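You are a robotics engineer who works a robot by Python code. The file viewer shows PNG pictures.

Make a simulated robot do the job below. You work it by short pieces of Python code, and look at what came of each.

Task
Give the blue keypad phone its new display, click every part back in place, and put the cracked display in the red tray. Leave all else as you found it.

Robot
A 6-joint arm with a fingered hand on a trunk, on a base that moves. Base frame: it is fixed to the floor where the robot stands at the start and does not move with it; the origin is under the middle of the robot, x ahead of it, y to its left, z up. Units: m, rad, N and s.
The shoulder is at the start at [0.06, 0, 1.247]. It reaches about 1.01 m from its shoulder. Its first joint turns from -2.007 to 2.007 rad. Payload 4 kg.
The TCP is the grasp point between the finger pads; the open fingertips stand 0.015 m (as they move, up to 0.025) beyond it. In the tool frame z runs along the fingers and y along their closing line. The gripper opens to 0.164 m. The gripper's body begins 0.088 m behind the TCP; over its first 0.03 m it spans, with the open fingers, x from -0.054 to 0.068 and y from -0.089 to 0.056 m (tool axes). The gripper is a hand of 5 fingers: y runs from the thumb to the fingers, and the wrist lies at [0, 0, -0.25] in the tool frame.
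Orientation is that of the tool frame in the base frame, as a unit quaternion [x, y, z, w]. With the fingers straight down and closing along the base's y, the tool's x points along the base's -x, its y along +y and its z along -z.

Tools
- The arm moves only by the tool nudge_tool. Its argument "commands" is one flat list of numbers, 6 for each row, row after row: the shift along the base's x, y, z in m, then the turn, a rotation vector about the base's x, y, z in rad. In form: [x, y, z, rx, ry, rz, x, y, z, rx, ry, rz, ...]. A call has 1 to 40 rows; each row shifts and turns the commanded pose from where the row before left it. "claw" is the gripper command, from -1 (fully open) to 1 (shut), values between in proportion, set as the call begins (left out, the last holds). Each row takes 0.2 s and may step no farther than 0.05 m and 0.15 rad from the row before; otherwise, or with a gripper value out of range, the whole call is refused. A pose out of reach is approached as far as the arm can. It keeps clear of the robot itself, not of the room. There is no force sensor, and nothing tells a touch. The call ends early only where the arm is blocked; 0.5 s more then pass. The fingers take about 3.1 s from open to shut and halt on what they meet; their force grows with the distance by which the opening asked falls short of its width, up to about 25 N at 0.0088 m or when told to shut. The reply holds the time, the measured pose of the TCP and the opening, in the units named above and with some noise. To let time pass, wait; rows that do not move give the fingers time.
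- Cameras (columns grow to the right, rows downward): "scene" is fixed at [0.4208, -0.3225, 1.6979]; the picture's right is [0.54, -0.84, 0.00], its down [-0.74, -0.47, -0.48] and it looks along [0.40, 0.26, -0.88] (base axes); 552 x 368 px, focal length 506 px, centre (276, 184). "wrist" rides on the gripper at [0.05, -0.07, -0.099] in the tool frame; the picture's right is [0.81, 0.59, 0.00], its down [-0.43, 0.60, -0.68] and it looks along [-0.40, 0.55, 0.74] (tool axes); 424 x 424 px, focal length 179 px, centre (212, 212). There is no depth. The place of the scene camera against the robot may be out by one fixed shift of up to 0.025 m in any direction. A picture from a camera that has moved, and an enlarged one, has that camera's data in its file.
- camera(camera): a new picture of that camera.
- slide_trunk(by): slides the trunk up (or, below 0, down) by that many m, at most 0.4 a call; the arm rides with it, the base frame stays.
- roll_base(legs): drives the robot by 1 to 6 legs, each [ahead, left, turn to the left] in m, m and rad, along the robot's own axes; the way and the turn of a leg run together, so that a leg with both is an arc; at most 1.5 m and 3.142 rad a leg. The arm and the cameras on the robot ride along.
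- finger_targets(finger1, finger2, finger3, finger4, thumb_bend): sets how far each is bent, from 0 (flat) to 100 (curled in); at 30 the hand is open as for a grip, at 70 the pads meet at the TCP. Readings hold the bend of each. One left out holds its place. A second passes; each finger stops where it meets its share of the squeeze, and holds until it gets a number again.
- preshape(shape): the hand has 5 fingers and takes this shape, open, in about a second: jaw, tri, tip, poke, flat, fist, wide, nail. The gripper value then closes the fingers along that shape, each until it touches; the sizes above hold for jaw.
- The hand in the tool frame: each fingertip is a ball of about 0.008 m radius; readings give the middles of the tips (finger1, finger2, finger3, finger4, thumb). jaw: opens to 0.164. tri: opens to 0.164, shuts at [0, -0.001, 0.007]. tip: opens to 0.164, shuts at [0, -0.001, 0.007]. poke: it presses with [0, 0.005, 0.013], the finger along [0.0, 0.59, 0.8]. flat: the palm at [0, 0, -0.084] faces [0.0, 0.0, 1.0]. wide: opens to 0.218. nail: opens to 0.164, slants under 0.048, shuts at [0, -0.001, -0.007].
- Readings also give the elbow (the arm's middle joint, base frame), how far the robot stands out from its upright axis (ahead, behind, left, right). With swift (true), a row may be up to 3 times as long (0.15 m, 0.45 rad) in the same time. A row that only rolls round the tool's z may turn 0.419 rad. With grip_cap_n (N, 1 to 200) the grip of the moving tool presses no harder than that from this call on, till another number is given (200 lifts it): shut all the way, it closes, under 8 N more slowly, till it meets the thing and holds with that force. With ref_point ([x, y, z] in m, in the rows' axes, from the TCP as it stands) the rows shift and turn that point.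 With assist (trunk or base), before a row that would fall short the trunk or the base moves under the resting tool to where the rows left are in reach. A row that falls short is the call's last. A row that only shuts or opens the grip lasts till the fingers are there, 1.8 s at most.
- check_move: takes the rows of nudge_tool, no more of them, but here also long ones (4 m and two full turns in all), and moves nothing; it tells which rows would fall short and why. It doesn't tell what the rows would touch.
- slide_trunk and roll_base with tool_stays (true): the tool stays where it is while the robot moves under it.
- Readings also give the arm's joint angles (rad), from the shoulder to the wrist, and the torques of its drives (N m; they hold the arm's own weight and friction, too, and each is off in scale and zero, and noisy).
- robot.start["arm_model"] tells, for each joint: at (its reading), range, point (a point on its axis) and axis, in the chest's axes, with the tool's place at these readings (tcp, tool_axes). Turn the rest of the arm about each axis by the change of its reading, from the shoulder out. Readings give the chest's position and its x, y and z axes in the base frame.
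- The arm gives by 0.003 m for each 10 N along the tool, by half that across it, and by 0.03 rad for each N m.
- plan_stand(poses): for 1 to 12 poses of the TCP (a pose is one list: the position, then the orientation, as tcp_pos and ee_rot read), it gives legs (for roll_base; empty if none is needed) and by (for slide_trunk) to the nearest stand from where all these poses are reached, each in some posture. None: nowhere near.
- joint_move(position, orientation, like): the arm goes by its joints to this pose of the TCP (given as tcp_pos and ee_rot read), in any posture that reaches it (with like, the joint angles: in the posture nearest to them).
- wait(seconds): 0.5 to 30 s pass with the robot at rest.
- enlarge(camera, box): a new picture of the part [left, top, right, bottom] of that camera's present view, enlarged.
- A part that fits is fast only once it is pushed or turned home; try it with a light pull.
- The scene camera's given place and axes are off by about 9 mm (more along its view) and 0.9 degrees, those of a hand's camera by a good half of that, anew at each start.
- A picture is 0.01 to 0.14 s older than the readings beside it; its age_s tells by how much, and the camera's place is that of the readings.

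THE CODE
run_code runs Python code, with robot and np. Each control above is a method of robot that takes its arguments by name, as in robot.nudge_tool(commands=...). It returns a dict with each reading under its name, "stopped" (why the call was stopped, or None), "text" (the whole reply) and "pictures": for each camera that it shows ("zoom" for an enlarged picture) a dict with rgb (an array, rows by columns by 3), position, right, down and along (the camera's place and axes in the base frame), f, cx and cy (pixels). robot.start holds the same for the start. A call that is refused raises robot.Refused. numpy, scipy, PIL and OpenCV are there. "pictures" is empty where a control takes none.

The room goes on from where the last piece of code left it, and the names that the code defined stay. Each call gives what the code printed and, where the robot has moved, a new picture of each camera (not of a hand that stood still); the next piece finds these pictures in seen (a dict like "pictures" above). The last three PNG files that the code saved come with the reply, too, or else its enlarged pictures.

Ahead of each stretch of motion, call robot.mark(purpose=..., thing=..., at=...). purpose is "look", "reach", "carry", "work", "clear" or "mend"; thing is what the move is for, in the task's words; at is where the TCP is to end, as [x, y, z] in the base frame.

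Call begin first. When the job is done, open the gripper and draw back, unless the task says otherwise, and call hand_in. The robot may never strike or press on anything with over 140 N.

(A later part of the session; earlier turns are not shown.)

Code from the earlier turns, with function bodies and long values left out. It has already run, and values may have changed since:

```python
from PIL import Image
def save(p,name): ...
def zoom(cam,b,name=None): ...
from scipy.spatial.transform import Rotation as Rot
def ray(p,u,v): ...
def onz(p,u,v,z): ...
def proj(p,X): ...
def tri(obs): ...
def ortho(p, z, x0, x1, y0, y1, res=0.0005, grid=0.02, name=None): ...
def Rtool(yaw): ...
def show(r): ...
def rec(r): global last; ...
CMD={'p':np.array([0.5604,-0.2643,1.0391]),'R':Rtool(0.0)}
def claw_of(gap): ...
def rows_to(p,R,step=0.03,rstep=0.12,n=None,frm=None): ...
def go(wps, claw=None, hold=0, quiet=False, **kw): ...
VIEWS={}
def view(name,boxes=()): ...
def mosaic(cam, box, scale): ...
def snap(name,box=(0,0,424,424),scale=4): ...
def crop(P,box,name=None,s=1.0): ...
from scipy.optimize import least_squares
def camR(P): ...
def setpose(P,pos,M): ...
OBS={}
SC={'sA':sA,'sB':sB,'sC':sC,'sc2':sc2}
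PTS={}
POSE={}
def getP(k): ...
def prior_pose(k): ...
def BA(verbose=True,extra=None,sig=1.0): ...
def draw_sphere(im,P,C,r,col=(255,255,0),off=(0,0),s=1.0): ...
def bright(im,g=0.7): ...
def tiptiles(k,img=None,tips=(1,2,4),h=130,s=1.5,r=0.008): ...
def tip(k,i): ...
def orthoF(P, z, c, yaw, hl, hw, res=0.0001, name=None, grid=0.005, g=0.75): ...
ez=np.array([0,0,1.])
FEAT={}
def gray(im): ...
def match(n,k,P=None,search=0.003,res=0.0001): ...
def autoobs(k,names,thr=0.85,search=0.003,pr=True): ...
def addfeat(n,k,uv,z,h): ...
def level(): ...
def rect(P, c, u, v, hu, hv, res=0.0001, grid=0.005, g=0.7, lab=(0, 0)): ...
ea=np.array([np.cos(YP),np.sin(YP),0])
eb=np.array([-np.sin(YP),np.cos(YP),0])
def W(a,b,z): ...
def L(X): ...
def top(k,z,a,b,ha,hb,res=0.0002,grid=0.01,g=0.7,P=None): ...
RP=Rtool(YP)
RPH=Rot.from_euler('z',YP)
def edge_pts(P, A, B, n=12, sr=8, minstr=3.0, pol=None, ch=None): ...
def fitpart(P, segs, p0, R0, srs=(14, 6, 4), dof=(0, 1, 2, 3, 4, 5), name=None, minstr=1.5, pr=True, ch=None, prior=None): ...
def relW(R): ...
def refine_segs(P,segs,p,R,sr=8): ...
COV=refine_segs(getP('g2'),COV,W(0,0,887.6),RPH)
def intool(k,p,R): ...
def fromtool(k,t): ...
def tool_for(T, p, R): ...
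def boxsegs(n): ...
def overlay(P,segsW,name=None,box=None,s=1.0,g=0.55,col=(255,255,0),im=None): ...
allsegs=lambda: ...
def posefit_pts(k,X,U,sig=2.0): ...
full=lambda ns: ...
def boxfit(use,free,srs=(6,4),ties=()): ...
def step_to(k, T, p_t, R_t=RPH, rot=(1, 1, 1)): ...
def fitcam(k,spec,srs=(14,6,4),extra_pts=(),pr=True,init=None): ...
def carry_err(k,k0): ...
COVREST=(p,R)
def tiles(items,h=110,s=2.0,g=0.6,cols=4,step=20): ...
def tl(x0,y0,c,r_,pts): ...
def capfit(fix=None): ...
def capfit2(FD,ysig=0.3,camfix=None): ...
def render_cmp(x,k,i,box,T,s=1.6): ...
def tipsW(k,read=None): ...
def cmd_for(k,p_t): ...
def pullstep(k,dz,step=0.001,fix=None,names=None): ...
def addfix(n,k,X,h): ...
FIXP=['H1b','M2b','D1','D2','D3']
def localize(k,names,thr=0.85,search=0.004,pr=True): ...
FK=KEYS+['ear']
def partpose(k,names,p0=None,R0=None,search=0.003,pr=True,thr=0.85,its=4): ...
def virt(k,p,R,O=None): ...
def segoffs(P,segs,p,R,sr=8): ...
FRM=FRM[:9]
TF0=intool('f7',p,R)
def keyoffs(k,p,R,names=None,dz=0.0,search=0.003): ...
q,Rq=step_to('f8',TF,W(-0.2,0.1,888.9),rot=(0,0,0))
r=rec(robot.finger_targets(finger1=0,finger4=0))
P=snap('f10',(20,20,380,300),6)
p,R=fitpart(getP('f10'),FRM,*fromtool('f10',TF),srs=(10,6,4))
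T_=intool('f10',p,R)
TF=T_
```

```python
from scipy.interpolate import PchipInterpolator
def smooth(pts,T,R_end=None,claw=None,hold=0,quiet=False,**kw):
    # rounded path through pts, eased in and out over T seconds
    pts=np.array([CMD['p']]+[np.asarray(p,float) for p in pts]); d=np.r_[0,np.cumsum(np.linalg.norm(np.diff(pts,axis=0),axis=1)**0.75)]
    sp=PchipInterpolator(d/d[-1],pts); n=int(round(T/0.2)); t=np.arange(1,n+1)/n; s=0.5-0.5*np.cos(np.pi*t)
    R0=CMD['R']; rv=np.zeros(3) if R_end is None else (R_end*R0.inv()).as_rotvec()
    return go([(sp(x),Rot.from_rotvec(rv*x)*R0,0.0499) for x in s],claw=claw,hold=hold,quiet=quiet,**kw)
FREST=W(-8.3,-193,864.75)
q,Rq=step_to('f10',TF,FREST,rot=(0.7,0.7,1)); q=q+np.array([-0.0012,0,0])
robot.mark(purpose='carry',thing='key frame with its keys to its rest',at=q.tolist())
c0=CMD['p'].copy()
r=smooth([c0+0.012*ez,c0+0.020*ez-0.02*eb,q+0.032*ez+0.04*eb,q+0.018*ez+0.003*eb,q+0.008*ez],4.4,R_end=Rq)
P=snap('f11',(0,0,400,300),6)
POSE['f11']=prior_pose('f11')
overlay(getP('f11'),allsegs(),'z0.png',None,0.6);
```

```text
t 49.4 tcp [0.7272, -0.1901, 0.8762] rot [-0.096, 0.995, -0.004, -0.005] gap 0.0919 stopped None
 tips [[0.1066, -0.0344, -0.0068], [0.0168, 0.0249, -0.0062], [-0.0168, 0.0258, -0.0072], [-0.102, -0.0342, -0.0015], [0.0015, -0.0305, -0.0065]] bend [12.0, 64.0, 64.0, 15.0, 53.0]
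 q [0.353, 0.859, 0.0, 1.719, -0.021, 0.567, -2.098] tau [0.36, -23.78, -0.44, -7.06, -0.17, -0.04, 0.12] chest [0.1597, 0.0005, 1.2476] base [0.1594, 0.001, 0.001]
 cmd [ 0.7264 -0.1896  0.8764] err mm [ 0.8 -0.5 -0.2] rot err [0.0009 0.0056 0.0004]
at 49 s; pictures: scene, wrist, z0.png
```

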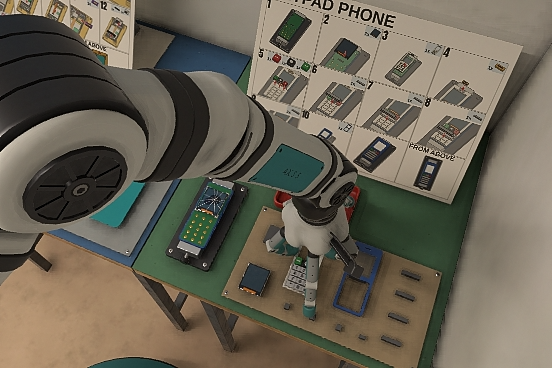

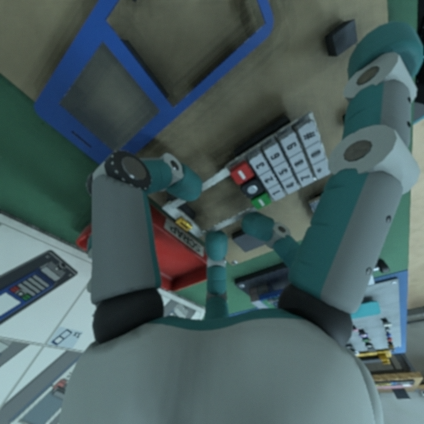

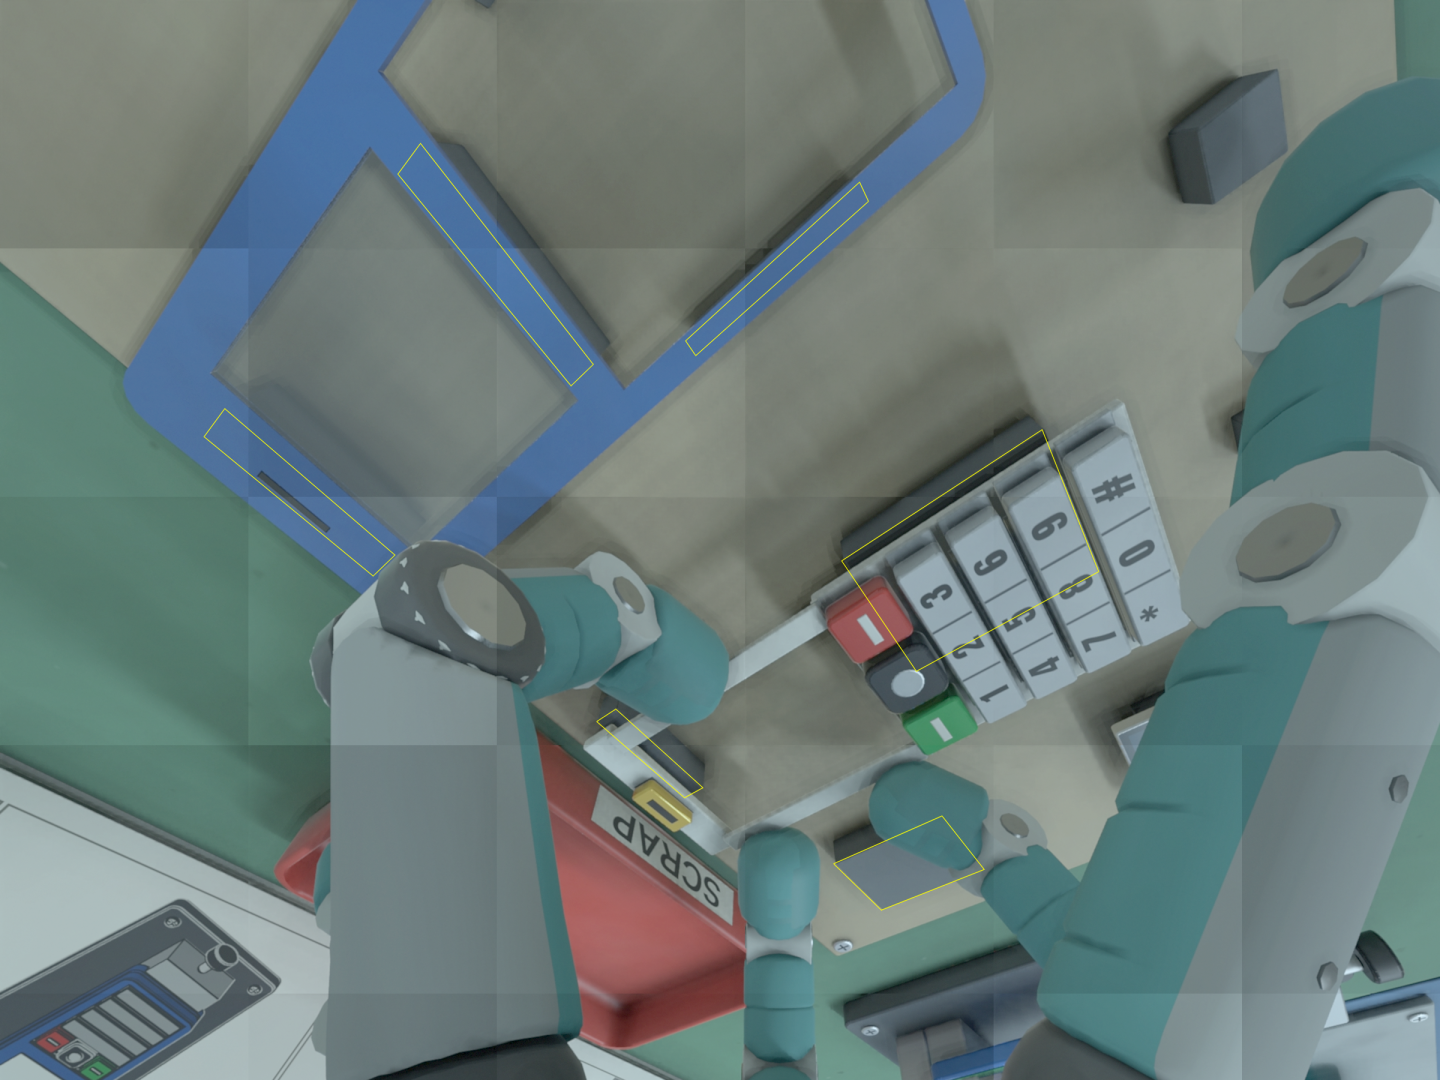

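```python
def fitcamW(k,segsW,pts=(),srs=(14,6,4),pr=True,init=None,thr=0.75):
    p0,R0=prior_pose(k); POSE[k]=init if init is not None else (p0,R0)
    for sr in srs:
        P=getP(k);X=[];U=[];N=[]
        for A,B in segsW:
            if min((A-P['position'])@P['along'],(B-P['position'])@P['along'])<0.02: continue
            for x,uv,nn,t in edge_pts(P,A,B,n=max(2,int(np.linalg.norm(B-A)/0.003)),sr=sr,minstr=1.2): X.append(x);U.append(uv);N.append(nn)
        OBS[k]={}
        if pts: autoobs(k,list(pts),thr,0.003 if sr==srs[0] else 0.0012,pr=False)
        for n,uv in OBS[k].items():
            for nn in ([1,0],[0,1])*3: X.append(PTS[n]);U.append(uv);N.append(nn)
        X,U,N=map(np.array,(X,U,N))
        def f(x):
            POSE[k]=(p0+x[:3],Rot.from_rotvec(x[3:])*R0)
            return np.concatenate([((proj(getP(k),X)-U)*N).sum(1)/1.0,x[:3]/0.0015,x[3:]/0.002])
        x0=np.concatenate([POSE[k][0]-p0,(POSE[k][1]*R0.inv()).as_rotvec()])
        s=least_squares(f,x0,x_scale=0.001,loss='cauchy' if sr<10 else 'soft_l1',f_scale=1.5);f(s.x)
    if pr: print(k,'n',len(X),list(OBS[k]),'med',np.round(np.median(np.abs(s.fun[:-6])),2),'tcp',L(POSE[k][0]),'-cmd',np.round((POSE[k][0]-VIEWS[k]['cmd'][0])*1e3,2),np.round(RPH.inv().apply((POSE[k][1]*RP.inv()).as_rotvec()),4))
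def segW(segs,p,R): return [(p+R.apply(np.array(A)*1e-3),p+R.apply(np.array(B)*1e-3)) for A,B in segs]
def bseg(n,e,t0=.1,t1=.9):
    A,B=map(np.array,boxsegs(n)[e]); return (W(*(A+(B-A)*t0)),W(*(A+(B-A)*t1)))
COVW=segW([COV[i] for i in (0,1,3,5,7,8,9,10,11)]+[((-30,25.1,0),(30,25.1,0)),((61.18,-18,0),(61.18,10,0))],*COVREST)
REFF=COVW+[bseg('blkD',1,.5,.95),bseg('blkD',3)]
fitcamW('f11',REFF,['M2','H3'])
p,R=fitpart(getP('f11'),FRM,*fromtool('f11',TF),srs=(10,6,4)); print(L(p),relW(R)); T_=intool('f11',p,R); print(TF[0],T_[0],(T_[1]*TF[1].inv()).as_rotvec()); TF=T_
print(keyoffs('f11',p,R)); print(tipsW('f11'))
overlay(getP('f11'),allsegs()+REFF,'z0.png',(300,0,2200,1700),0.7);
```

```text
f11 n 117 ['M2'] med 0.43 tcp [  12.55 -193.83  875.76] -cmd [ 0.45  0.57 -0.65] [-0.0084  0.0038  0.0042]
fit n 83 med 0.14 per seg [(0, 19, 0.0), (1, 7, -0.2), (2, 4, 0.0), (3, 5, 0.1), (4, 5, -0.2), (5, 4, 0.2), (6, 26, -0.0), (7, 9, -0.0), (8, 4, 1.9)]
[  -8.74 -194.12  872.21] [ 0.0071 -0.0057  0.0012]
[ 0.02133913 -0.00014627  0.00370725] [ 0.02128456 -0.00016518  0.00364068] [-0.00095229  0.00055301  0.00074576]
{'red': [0.52, -1.14, 1.0], 'green': [0.3, -0.37, 0.99], 'black': [0.5, -0.82, 1.0], 'k1': [0.29, -1.26, 0.99], 'k2': [0.36, -1.31, 0.99], 'k3': [0.36, -1.29, 0.9], 'k5': [0.35, -1.5, 0.99], 'k6': [0.39, -1.5, 0.99], 'k7': [0.28, -1.69, 0.99], 'k9': [0.36, -1.72, 0.99], 'k8': [0.29, -1.71, 0.99], 'kh': [0.33, -1.73, 0.99], 'k0': [0.26, -1.71, 1.0], 'ks': [0.21, -1.68, 0.98], 'ear': [0.15, 0.41, 0.75]}
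[[ -91.6  -225.85  878.93]
 [  -2.05 -166.18  877.49]
 [  31.54 -165.13  878.35]
 [ 116.98 -224.82  872.83]
 [  13.48 -221.51  878.19]]
at 49 s; pictures: z0.png
```

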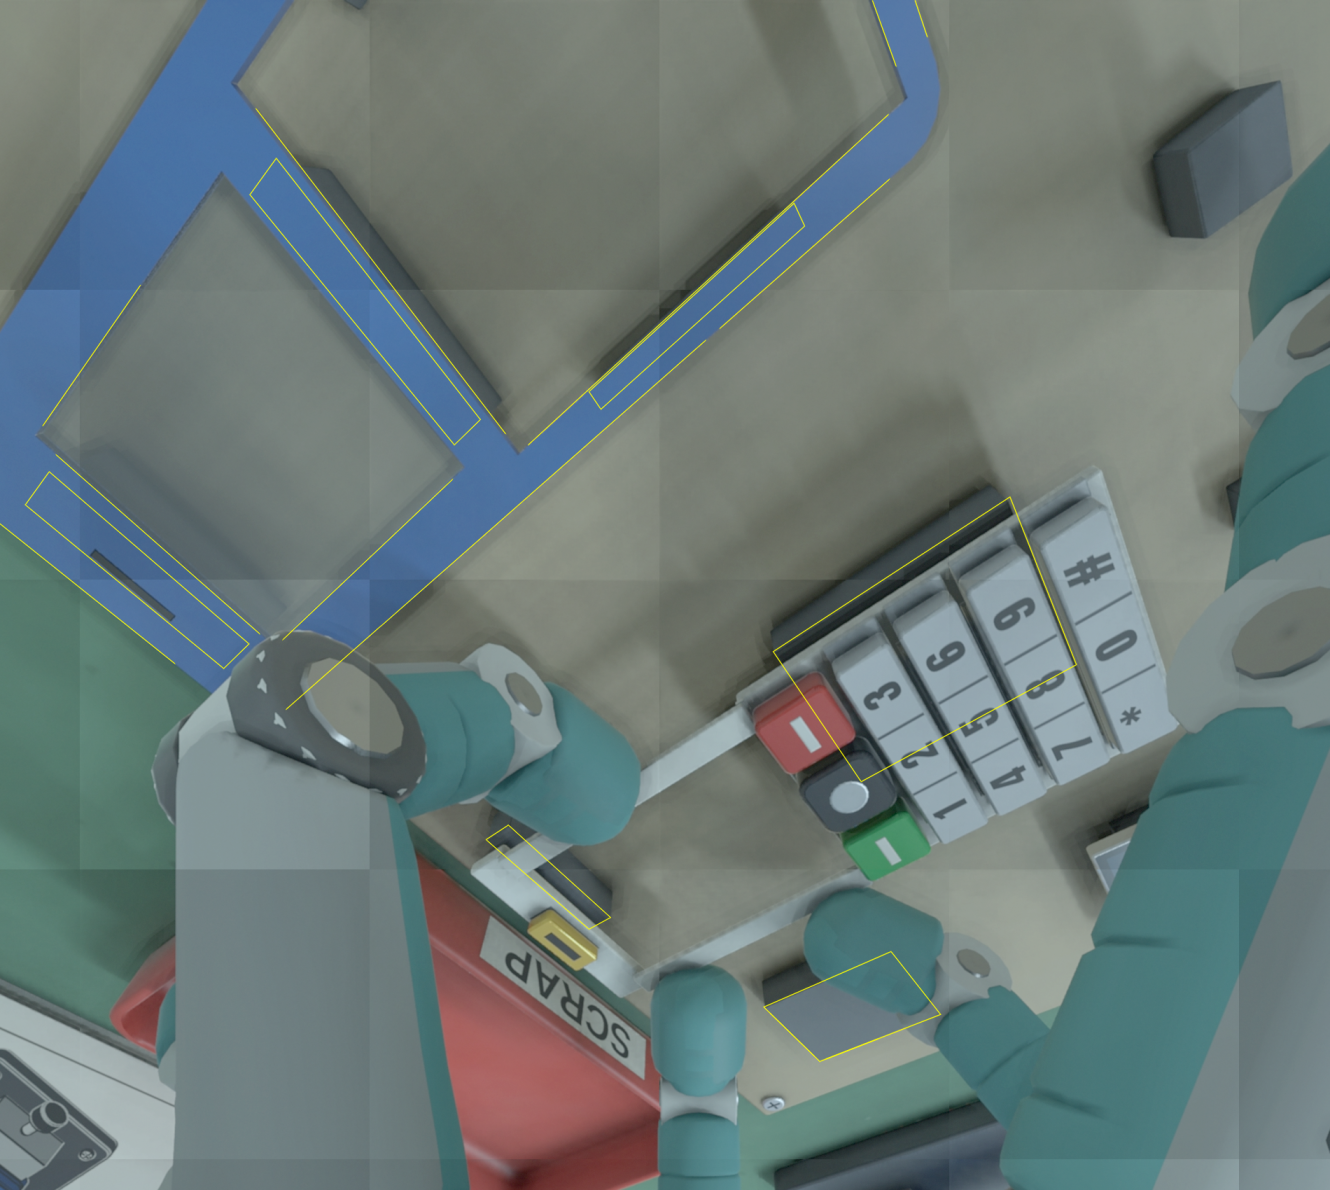

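```python
q,Rq=step_to('f11',TF,W(-8.3,-193.2,864.7),rot=(0,0.5,0))
r=smooth([np.array([q[0],q[1],q[2]+0.003]),q],1.2,R_end=Rq)
P=snap('f12',(0,0,400,300),6)
fitcamW('f12',REFF,['M2','H3'],init=carry_err('f12','f11'),srs=(10,6,4))
p,R=fitpart(getP('f12'),FRM,*fromtool('f12',TF),srs=(10,6,4)); print(L(p),relW(R)); T_=intool('f12',p,R); print(TF[0],T_[0],(T_[1]*TF[1].inv()).as_rotvec())
print(keyoffs('f12',p,R)); print(tipsW('f12'))
overlay(getP('f12'),allsegs(),'z0.png',(300,500,2200,1700),0.7);
```

```text
t 50.8 tcp [0.7261, -0.1883, 0.8691] rot [-0.096, 0.995, -0.004, -0.005] gap 0.0919 stopped None
 tips [[0.1066, -0.0344, -0.0068], [0.0168, 0.0249, -0.0062], [-0.0181, 0.0246, -0.0077], [-0.102, -0.0342, -0.0015], [0.0015, -0.0305, -0.0065]] bend [12.0, 63.0, 64.0, 15.0, 53.0]
 q [0.349, 0.876, 0.0, 1.714, -0.021, 0.557, -2.094] tau [0.54, -23.57, -0.6, -6.01, -0.24, -0.08, 0.16] chest [0.1597, 0.0006, 1.2476] base [0.1594, 0.001, 0.001]
 cmd [ 0.7267 -0.1886  0.8688] err mm [-0.6  0.3  0.3] rot err [0.0014 0.0027 0.0004]
f12 n 61 [] med 0.52 tcp [  13.08 -192.63  868.25] -cmd [ 0.47  0.87 -0.59] [-0.0026 -0.0029  0.0081]
fit n 81 med 0.08 per seg [(0, 17, -0.0), (1, 7, -0.2), (2, 4, 0.2), (3, 5, 0.3), (4, 5, -0.0), (5, 4, 0.2), (6, 26, -0.0), (7, 9, -0.0), (8, 4, -0.5)]
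[  -8.19 -192.94  864.54] [ 0.0124 -0.0145  0.0052]
[ 0.02128456 -0.00016518  0.00364068] [ 0.02128249 -0.00013099  0.00365512] [ 0.00061317 -0.002115   -0.0000237 ]
{'red': [0.5, -1.15, 1.0], 'green': [0.27, -0.41, 0.99], 'black': [0.47, -0.85, 0.99], 'k1': [0.28, -1.3, 0.95], 'k2': [0.33, -1.32, 0.99], 'k3': [0.34, -1.3, 0.9], 'k5': [0.33, -1.54, 0.99], 'k6': [0.38, -1.52, 0.95], 'k7': [0.26, -1.76, 0.99], 'k9': [0.34, -1.75, 0.99], 'k8': [0.28, -1.76, 0.99], 'kh': [0.33, -1.78, 0.99], 'k0': [0.25, -1.76, 0.99], 'ks': [0.2, -1.76, 0.98], 'ear': [0.17, 0.3, 0.92]}
[[ -90.97 -225.06  870.54]
 [  -1.65 -165.04  870.04]
 [  33.25 -165.06  871.64]
 [ 117.64 -223.19  865.84]
 [  14.1  -220.32  870.53]]
at 51 s; pictures: scene, wrist, z0.png
```

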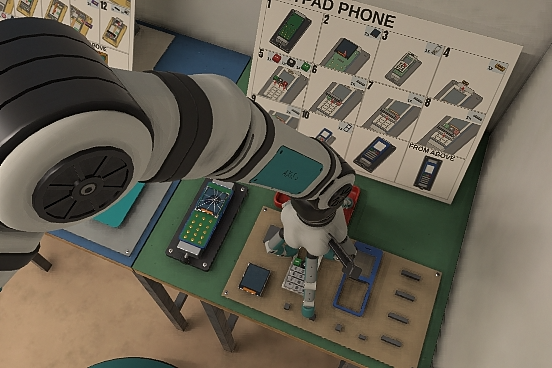

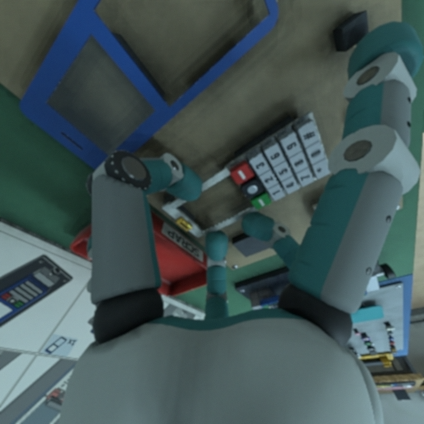

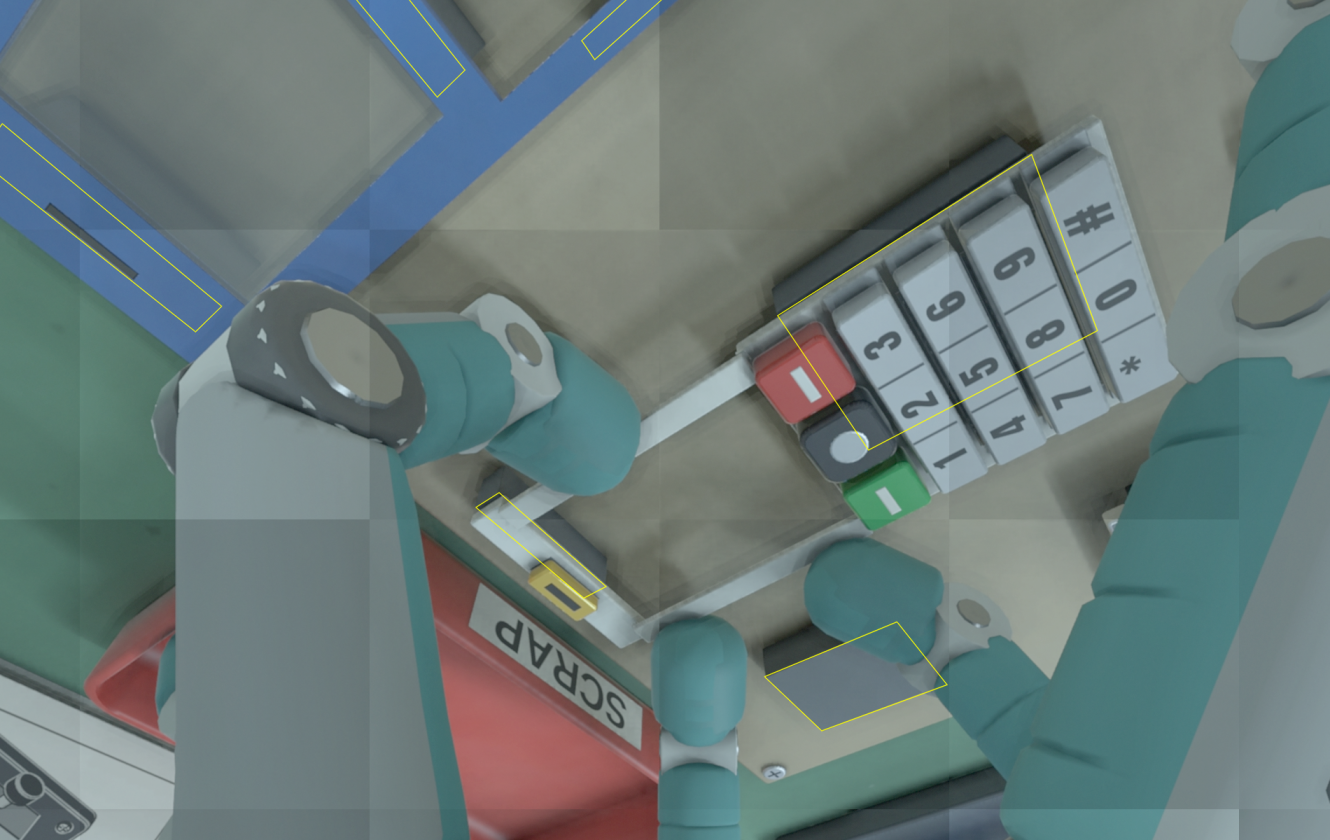

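```python
robot.mark(purpose='clear',thing='key frame',at=(CMD['p']+0.03*ez).tolist())
r=go([],claw=claw_of(0.052),hold=1)
P=snap('f13',(0,0,400,300),6)
fitcamW('f13',REFF,['M2','H3'],srs=(14,10,6,4))
p,R=fitpart(getP('f13'),FRM,*fromtool('f13',TF),srs=(14,10,6,4)); print(L(p),relW(R)); FRMREST=(p,R)
print(keyoffs('f13',p,R)); print(tipsW('f13'))
overlay(getP('f13'),REFF+segW(FRM,p,R),'z0.png',(300,0,2200,1700),0.7);
```

```text
t 52.1 tcp [0.7262, -0.1885, 0.8692] rot [-0.096, 0.995, -0.004, -0.005] gap 0.0503 stopped None
 tips [[0.1089, -0.0349, -0.0076], [0.0196, 0.0275, -0.0063], [-0.0193, 0.027, -0.0062], [-0.1063, -0.0343, -0.0046], [0.0001, -0.0321, -0.0063]] bend [10.0, 61.0, 61.0, 12.0, 52.0]
 q [0.349, 0.876, 0.0, 1.712, -0.021, 0.557, -2.094] tau [0.11, -24.13, -0.46, -6.14, -0.14, 0.04, 0.11] chest [0.1597, 0.0005, 1.2476] base [0.1594, 0.001, 0.001]
 cmd [ 0.7267 -0.1886  0.8688] err mm [-0.5  0.1  0.4] rot err [0.0014 0.0027 0.0004]
f13 n 113 ['M2'] med 0.35 tcp [  13.33 -192.24  868.2 ] -cmd [ 0.64  1.29 -0.64] [-0.0084  0.0048  0.0044]
fit n 84 med 0.09 per seg [(0, 20, -0.0), (1, 7, -0.1), (2, 4, -0.0), (3, 5, 0.3), (4, 5, -0.1), (5, 4, 0.2), (6, 26, 0.0), (7, 9, 0.0), (8, 4, -0.4)]
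[  -7.49 -191.99  864.45] [-0.0004 -0.0088  0.0037]
{'red': [0.53, -1.12, 1.0], 'green': [0.31, -0.51, 0.99], 'black': [0.5, -0.81, 1.0], 'k1': [0.34, -1.26, 0.97], 'k2': [0.39, -1.3, 0.99], 'k3': [0.38, -1.27, 0.9], 'k5': [0.38, -1.52, 0.99], 'k6': [0.43, -1.51, 0.97], 'k7': [0.29, -1.69, 1.0], 'k9': [0.34, -1.72, 0.99], 'k8': [0.3, -1.71, 0.99], 'kh': [0.37, -1.78, 0.99], 'k0': [0.29, -1.74, 0.99], 'ks': [0.25, -1.73, 0.98], 'ear': [0.22, 0.38, 0.9]}
[[ -93.12 -224.78  872.28]
 [  -4.1  -162.    870.03]
 [  34.8  -162.34  869.75]
 [ 122.06 -223.27  868.25]
 [  15.66 -221.52  870.44]]
at 52 s; pictures: scene, wrist, z0.png
```

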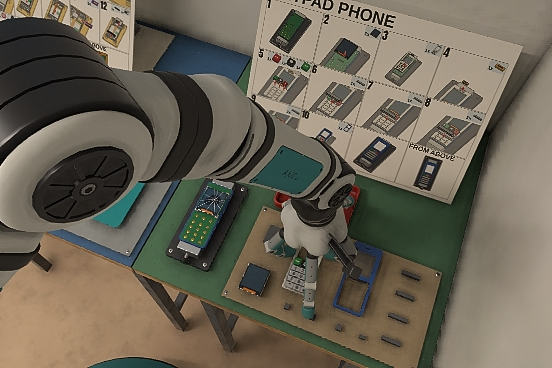

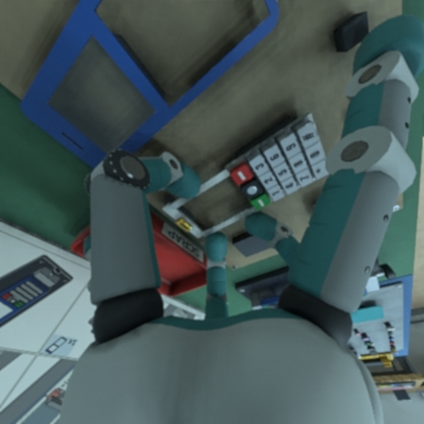

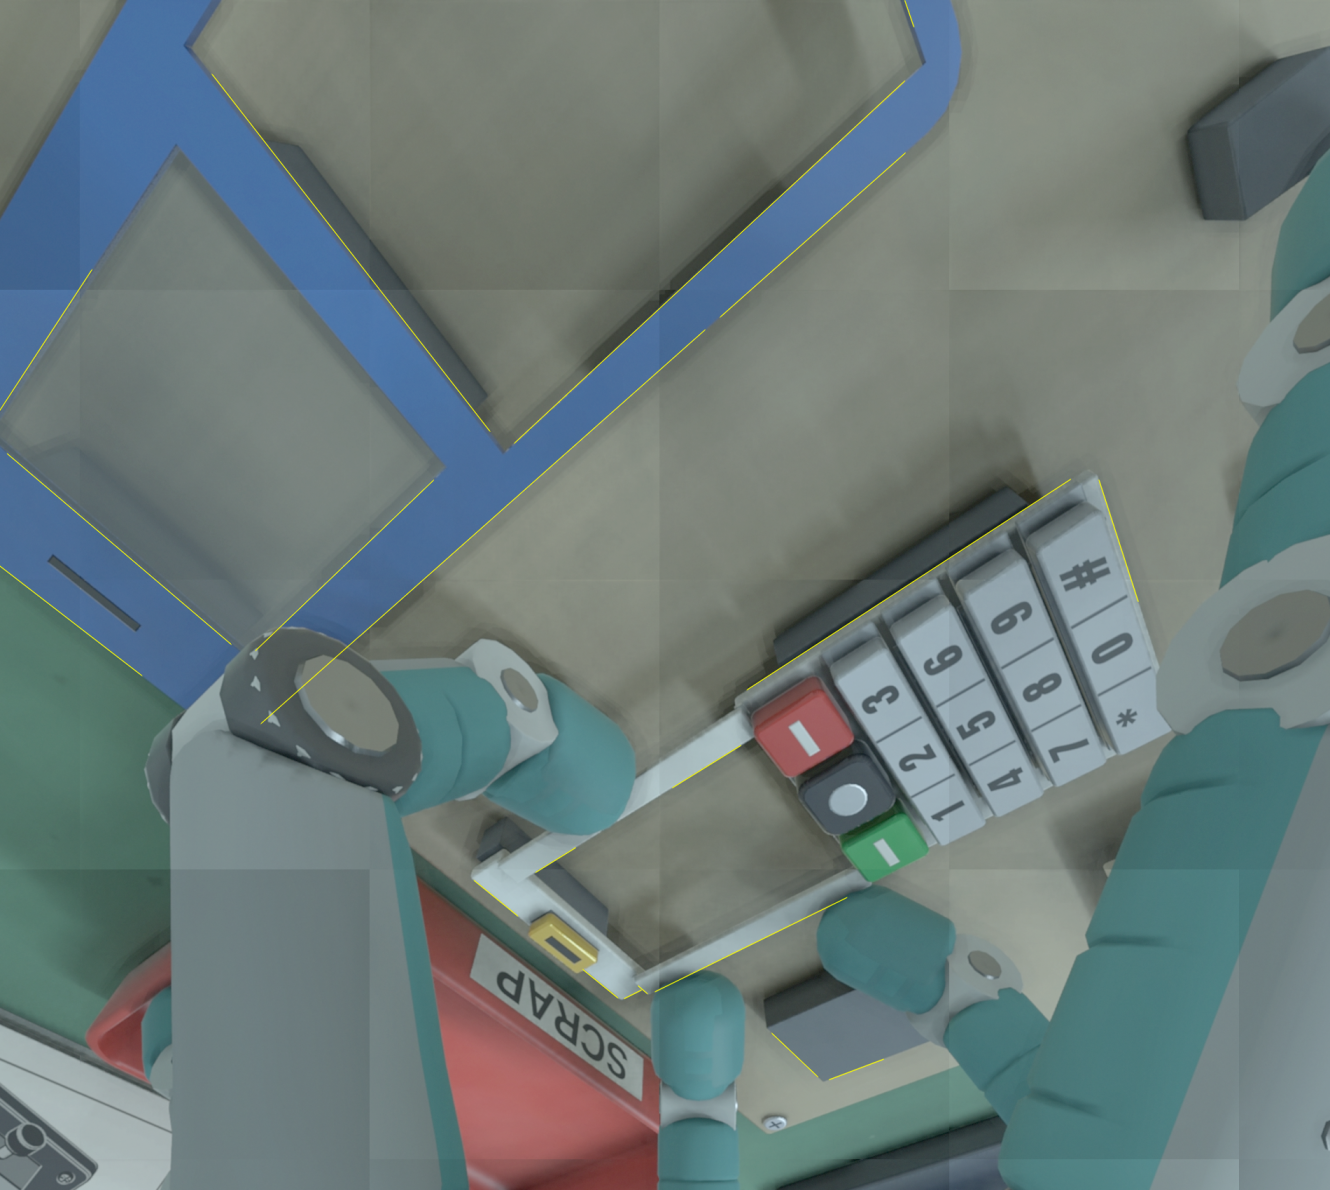

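```python
c0=CMD['p'].copy()
r=go([(c0+0.001*ez,None,0.001),(c0+0.004*ez,None,0.003),(c0+0.012*ez,None,0.008)],claw=claw_of(0.057),quiet=True)
robot.mark(purpose='reach',thing='cracked display',at=W(21,0,888).tolist())
r=smooth([c0+0.035*ez+0.02*eb,W(15,-55,922)],1.6,R_end=RP,claw=claw_of(0.043))
P=snap('d1',(0,0,400,300),6)
localize('d1',['H1','H2','H3','M1','M2','crack'],thr=0.75)
crop(P,(800,700,2100,1700),'z0.png');
sc3=SC['sc3']=mosaic('scene',(230,220,390,330),6); save(sc3,'z1.png')
```

```text
t 55.4 tcp [0.7031, -0.0509, 0.9213] rot [-0.096, 0.995, -0.003, -0.002] gap 0.0416 stopped None
 tips [[0.1088, -0.0361, -0.0081], [0.0167, 0.0242, -0.0083], [-0.0165, 0.022, -0.007], [-0.1098, -0.0345, -0.0085], [-0.0004, -0.0295, -0.0077]] bend [8.0, 66.0, 66.0, 9.0, 53.0]
 q [0.103, 0.663, 0.0, 1.946, -0.009, 0.536, -1.855] tau [0.68, -20.79, -0.58, -6.34, -0.02, 0.09, 0.12] chest [0.1596, 0.001, 1.2481] base [0.1594, 0.001, 0.001]
 cmd [ 0.7035 -0.0521  0.922 ] err mm [-0.4  1.2 -0.7] rot err [-0.0063  0.0034  0.0056]
d1 H1:0.97 H3:0.89 M1:0.98 crack:0.97
d1 tcp [ 14.69 -53.12 921.62] -cmd [-0.66  1.79 -0.38] rot [-0.0054  0.004   0.0043] res {'H1': [0.2, -0.5], 'H3': [-0.2, 0.2], 'M1': [0.1, 0.3], 'crack': [-0.2, -0.1]}
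at 55 s; pictures: scene, wrist, z0.png, z1.png
```

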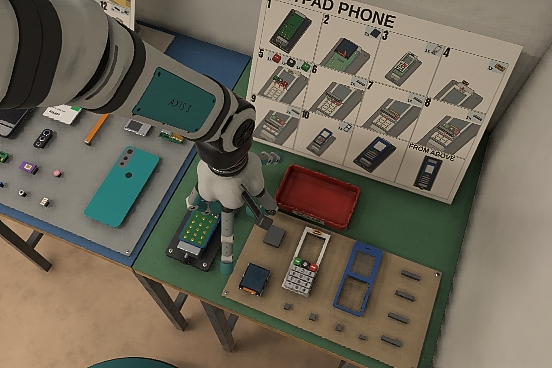

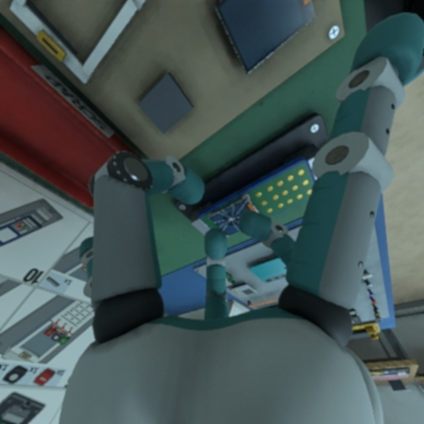

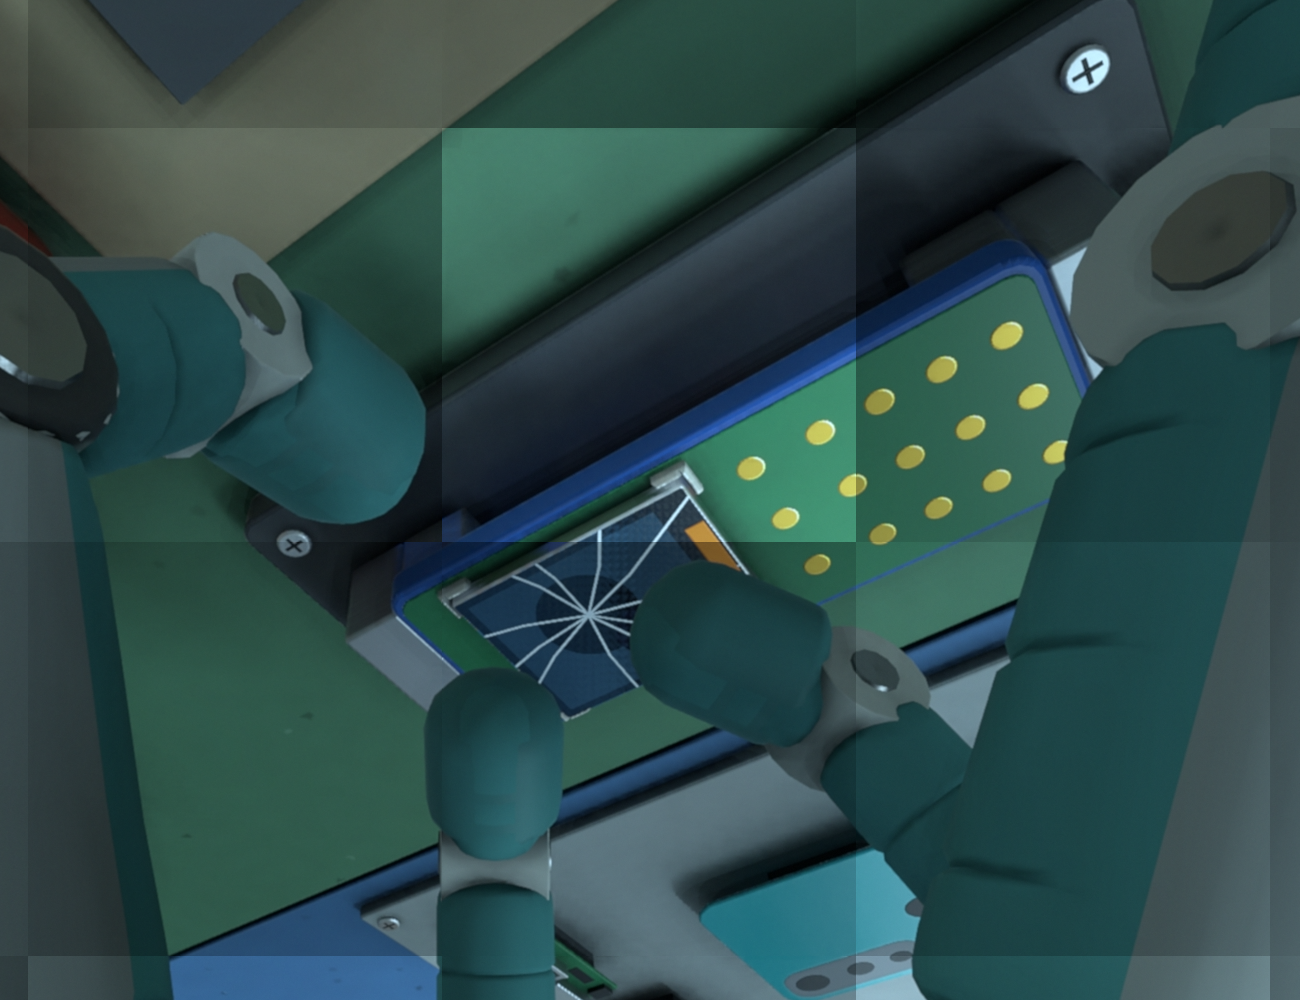

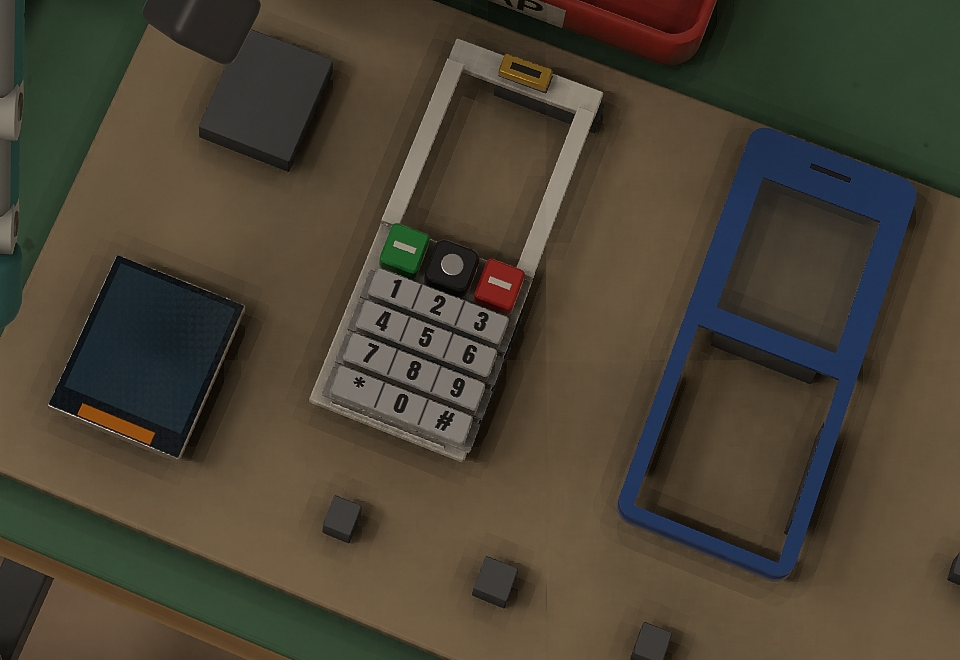

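```python
r=smooth([cmd_for('d1',W(20,-10,913)),cmd_for('d1',W(21.2,0.8,903))],1.0)
P=snap('d2',(0,0,400,300),6)
localize('d2',FIXP+['crack'],thr=0.75)
crop(P,(800,500,2200,1600),'z0.png');
Image.fromarray(np.hstack([top(k,883,20,0,42,32,0.0001,0.002,0.7) for k in ['d2','d1']])).save('z1.png')
Image.fromarray(rect(getP('d1'),W(23,-19.7,881),ea,ez,0.035,0.008,0.00005,0.002,0.6,(23,881))).save('z2.png')
```

```text
t 56.8 tcp [0.6996, 0.0041, 0.9036] rot [-0.096, 0.995, -0.003, -0.002] gap 0.0423 stopped None
 tips [[0.1124, -0.0369, -0.0115], [0.0174, 0.0242, -0.0073], [-0.0181, 0.0244, -0.0087], [-0.1132, -0.0356, -0.0115], [-0.0001, -0.0297, -0.0078]] bend [0.0, 64.0, 64.0, 0.0, 53.0]
 q [-0.009, 0.696, 0.0, 1.955, -0.009, 0.494, -1.745] tau [0.4, -20.99, -0.49, -5.69, -0.05, -0.05, 0.08] chest [0.1596, 0.0013, 1.2481] base [0.1594, 0.001, 0.001]
 cmd [0.6999 0.002  0.9034] err mm [-0.3  2.1  0.2] rot err [-0.0063  0.0034  0.0056]
d2 H1b:1.00 M2b:0.99 D2:0.97 crack:0.92
d2 tcp [ 21.4    1.2  903.36] -cmd [-0.53  2.22 -0.02] rot [-0.0051  0.0041  0.0044] res {'H1b': [-0.0, -0.0], 'M2b': [-0.3, 0.3], 'D2': [0.3, -0.3], 'crack': [-0.1, 0.1]}
at 57 s; pictures: scene, wrist, z0.png, z1.png, z2.png
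```

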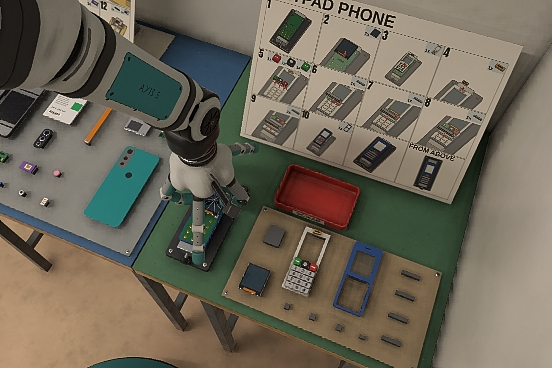

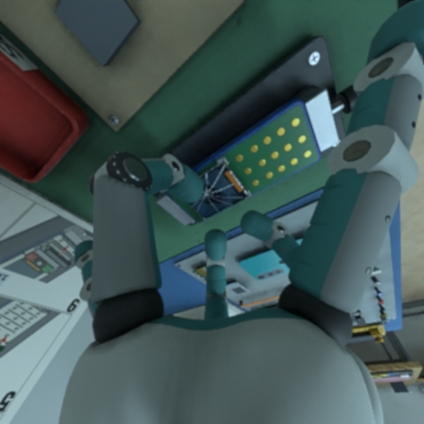

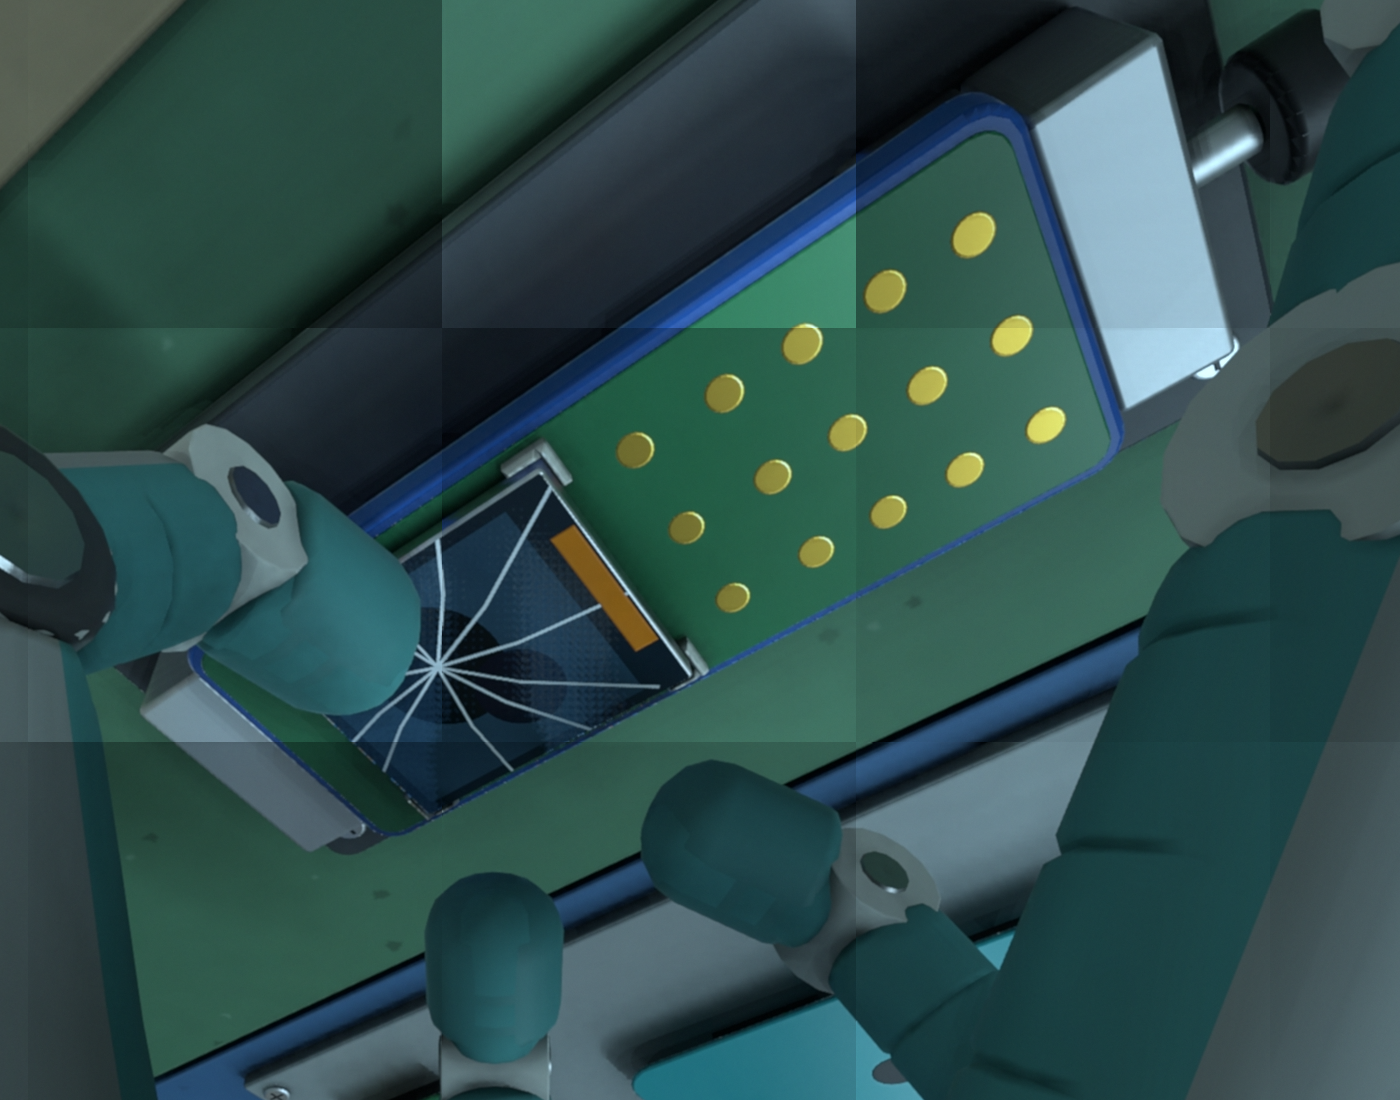

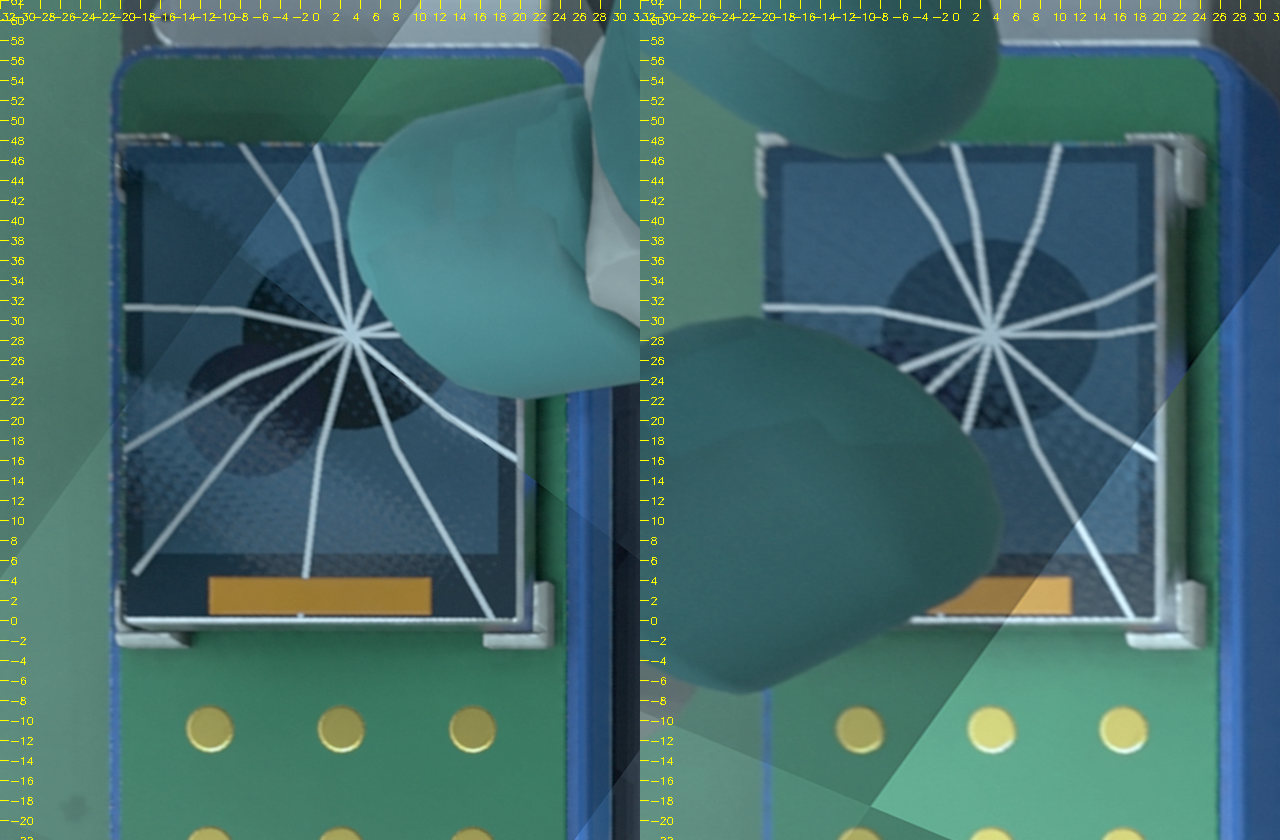

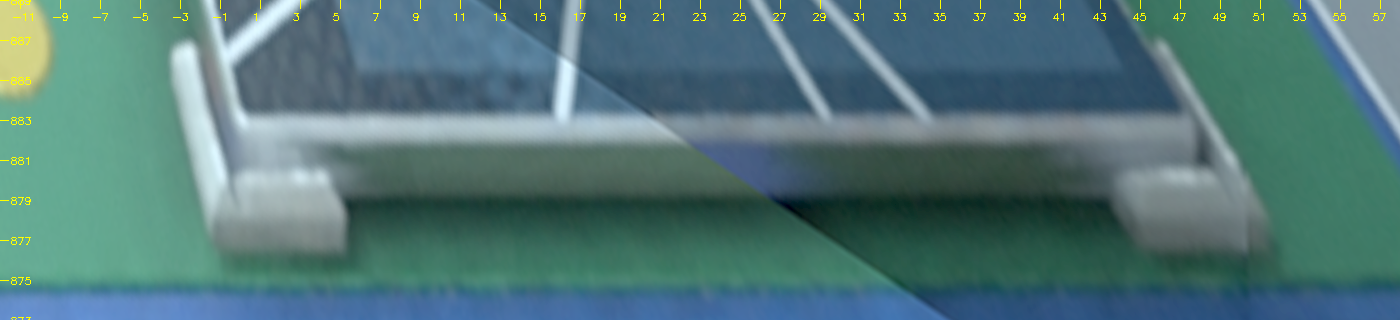

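```python
pads={'p11':(635,450),'p12':(686,527),'p13':(733,598),'p21':(724,393),'p22':(773,477),'p23':(816,551),'p31':(803,343),'p32':(848,432),'p33':(888,512),'p41':(885,291),'p42':(927,386),'p43':(965,469),'p51':(974,235),'p52':(1012,336),'p53':(1046,425)}
for n,uv in pads.items(): addfeat(n,'d2',(uv[0]+800,uv[1]+500),0.8800,0.0033)
zs=[]
for n in pads:
    uv,sc=match(n,'d1')
    if sc>0.9: X,e=tri([(getP('d2'),*FEAT[n][1]),(getP('d1'),*uv)]); zs.append(X[2]); print(n,L(X),e)
zp=float(np.median(zs)); print(zp)
for n in pads: PTS[n]=onz(getP('d2'),*FEAT[n][1],zp)
PADS=list(pads)
q=cmd_for('d2',W(21.5,0.5,886.0))
r=go([(np.array([q[0],q[1],q[2]+0.006]),None,0.006),(q,None,0.002)])
P=snap('d3',(0,0,400,300),6)
localize('d3',FIXP+PADS,thr=0.8,pr=False); print(L(POSE['d3'][0]),(POSE['d3'][0]-VIEWS['d3']['cmd'][0])*1e3); print(tipsW('d3'))
crop(P,(760,760,1760,1560),'z0.png');
```

```text
p11 [-10.34 -13.59 879.37] [array([-0.4,  0.3]), array([ 0.3, -0.2])]
p12 [-10.31  -0.2  879.4 ] [array([-0.5,  0.3]), array([ 0.4, -0.2])]
p13 [-10.27  13.7  879.16] [array([-0.3,  0.1]), array([ 0.2, -0.1])]
p21 [-22.76 -13.61 879.32] [array([-0.5,  0.2]), array([ 0.4, -0.1])]
p23 [-22.77  13.41 879.31] [array([-0.3,  0.1]), array([ 0.2, -0.1])]
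p31 [-33.04 -13.68 879.55] [array([-0.3,  0.1]), array([ 0.2, -0.1])]
p32 [-32.98  -0.03 879.27] [array([-0.1,  0. ]), array([ 0.1, -0. ])]
p33 [-32.83  13.52 879.28] [array([-0.2,  0.1]), array([ 0.1, -0. ])]
p41 [-43.07 -13.47 879.16] [array([-0.1,  0. ]), array([ 0.1, -0. ])]
p42 [-42.99   0.07 879.24] [array([-0.2,  0.1]), array([ 0.2, -0. ])]
p43 [-43.07  13.46 879.25] [array([-0.2,  0. ]), array([ 0.1, -0. ])]
p51 [-53.24 -13.39 879.14] [array([-0.1,  0. ]), array([ 0.1, -0. ])]
p52 [-53.21   0.24 879.01] [array([-0.1,  0. ]), array([ 0.1, -0. ])]
0.8792728600311415
t 58.3 tcp [0.6998, 0.0031, 0.8872] rot [-0.096, 0.995, -0.002, -0.002] gap 0.0425 stopped None
 tips [[0.1124, -0.0369, -0.0115], [0.016, 0.0232, -0.0081], [-0.0182, 0.0229, -0.008], [-0.1132, -0.0356, -0.0115], [-0.0001, -0.0297, -0.0078]] bend [0.0, 65.0, 65.0, 0.0, 53.0]
 q [-0.005, 0.737, 0.0, 1.943, -0.003, 0.466, -1.752] tau [1.25, -19.54, -0.62, -4.21, -0.17, 0.0, 0.11] chest [0.1593, 0.0013, 1.2482] base [0.1594, 0.001, 0.001]
 cmd [0.7001 0.0014 0.886 ] err mm [-0.3  1.7  1.2] rot err [-0.0044  0.0036  0.0056]
[ 21.73   0.17 887.32] [-0.25008717  1.94314531  1.29960703]
[[-88.18 -34.45 894.96]
 [  7.91  26.12 891.06]
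 [ 42.11  25.99 890.86]
 [137.41 -32.02 894.32]
 [ 24.27 -26.7  890.92]]
at 58 s; pictures: scene, wrist, z0.png
```

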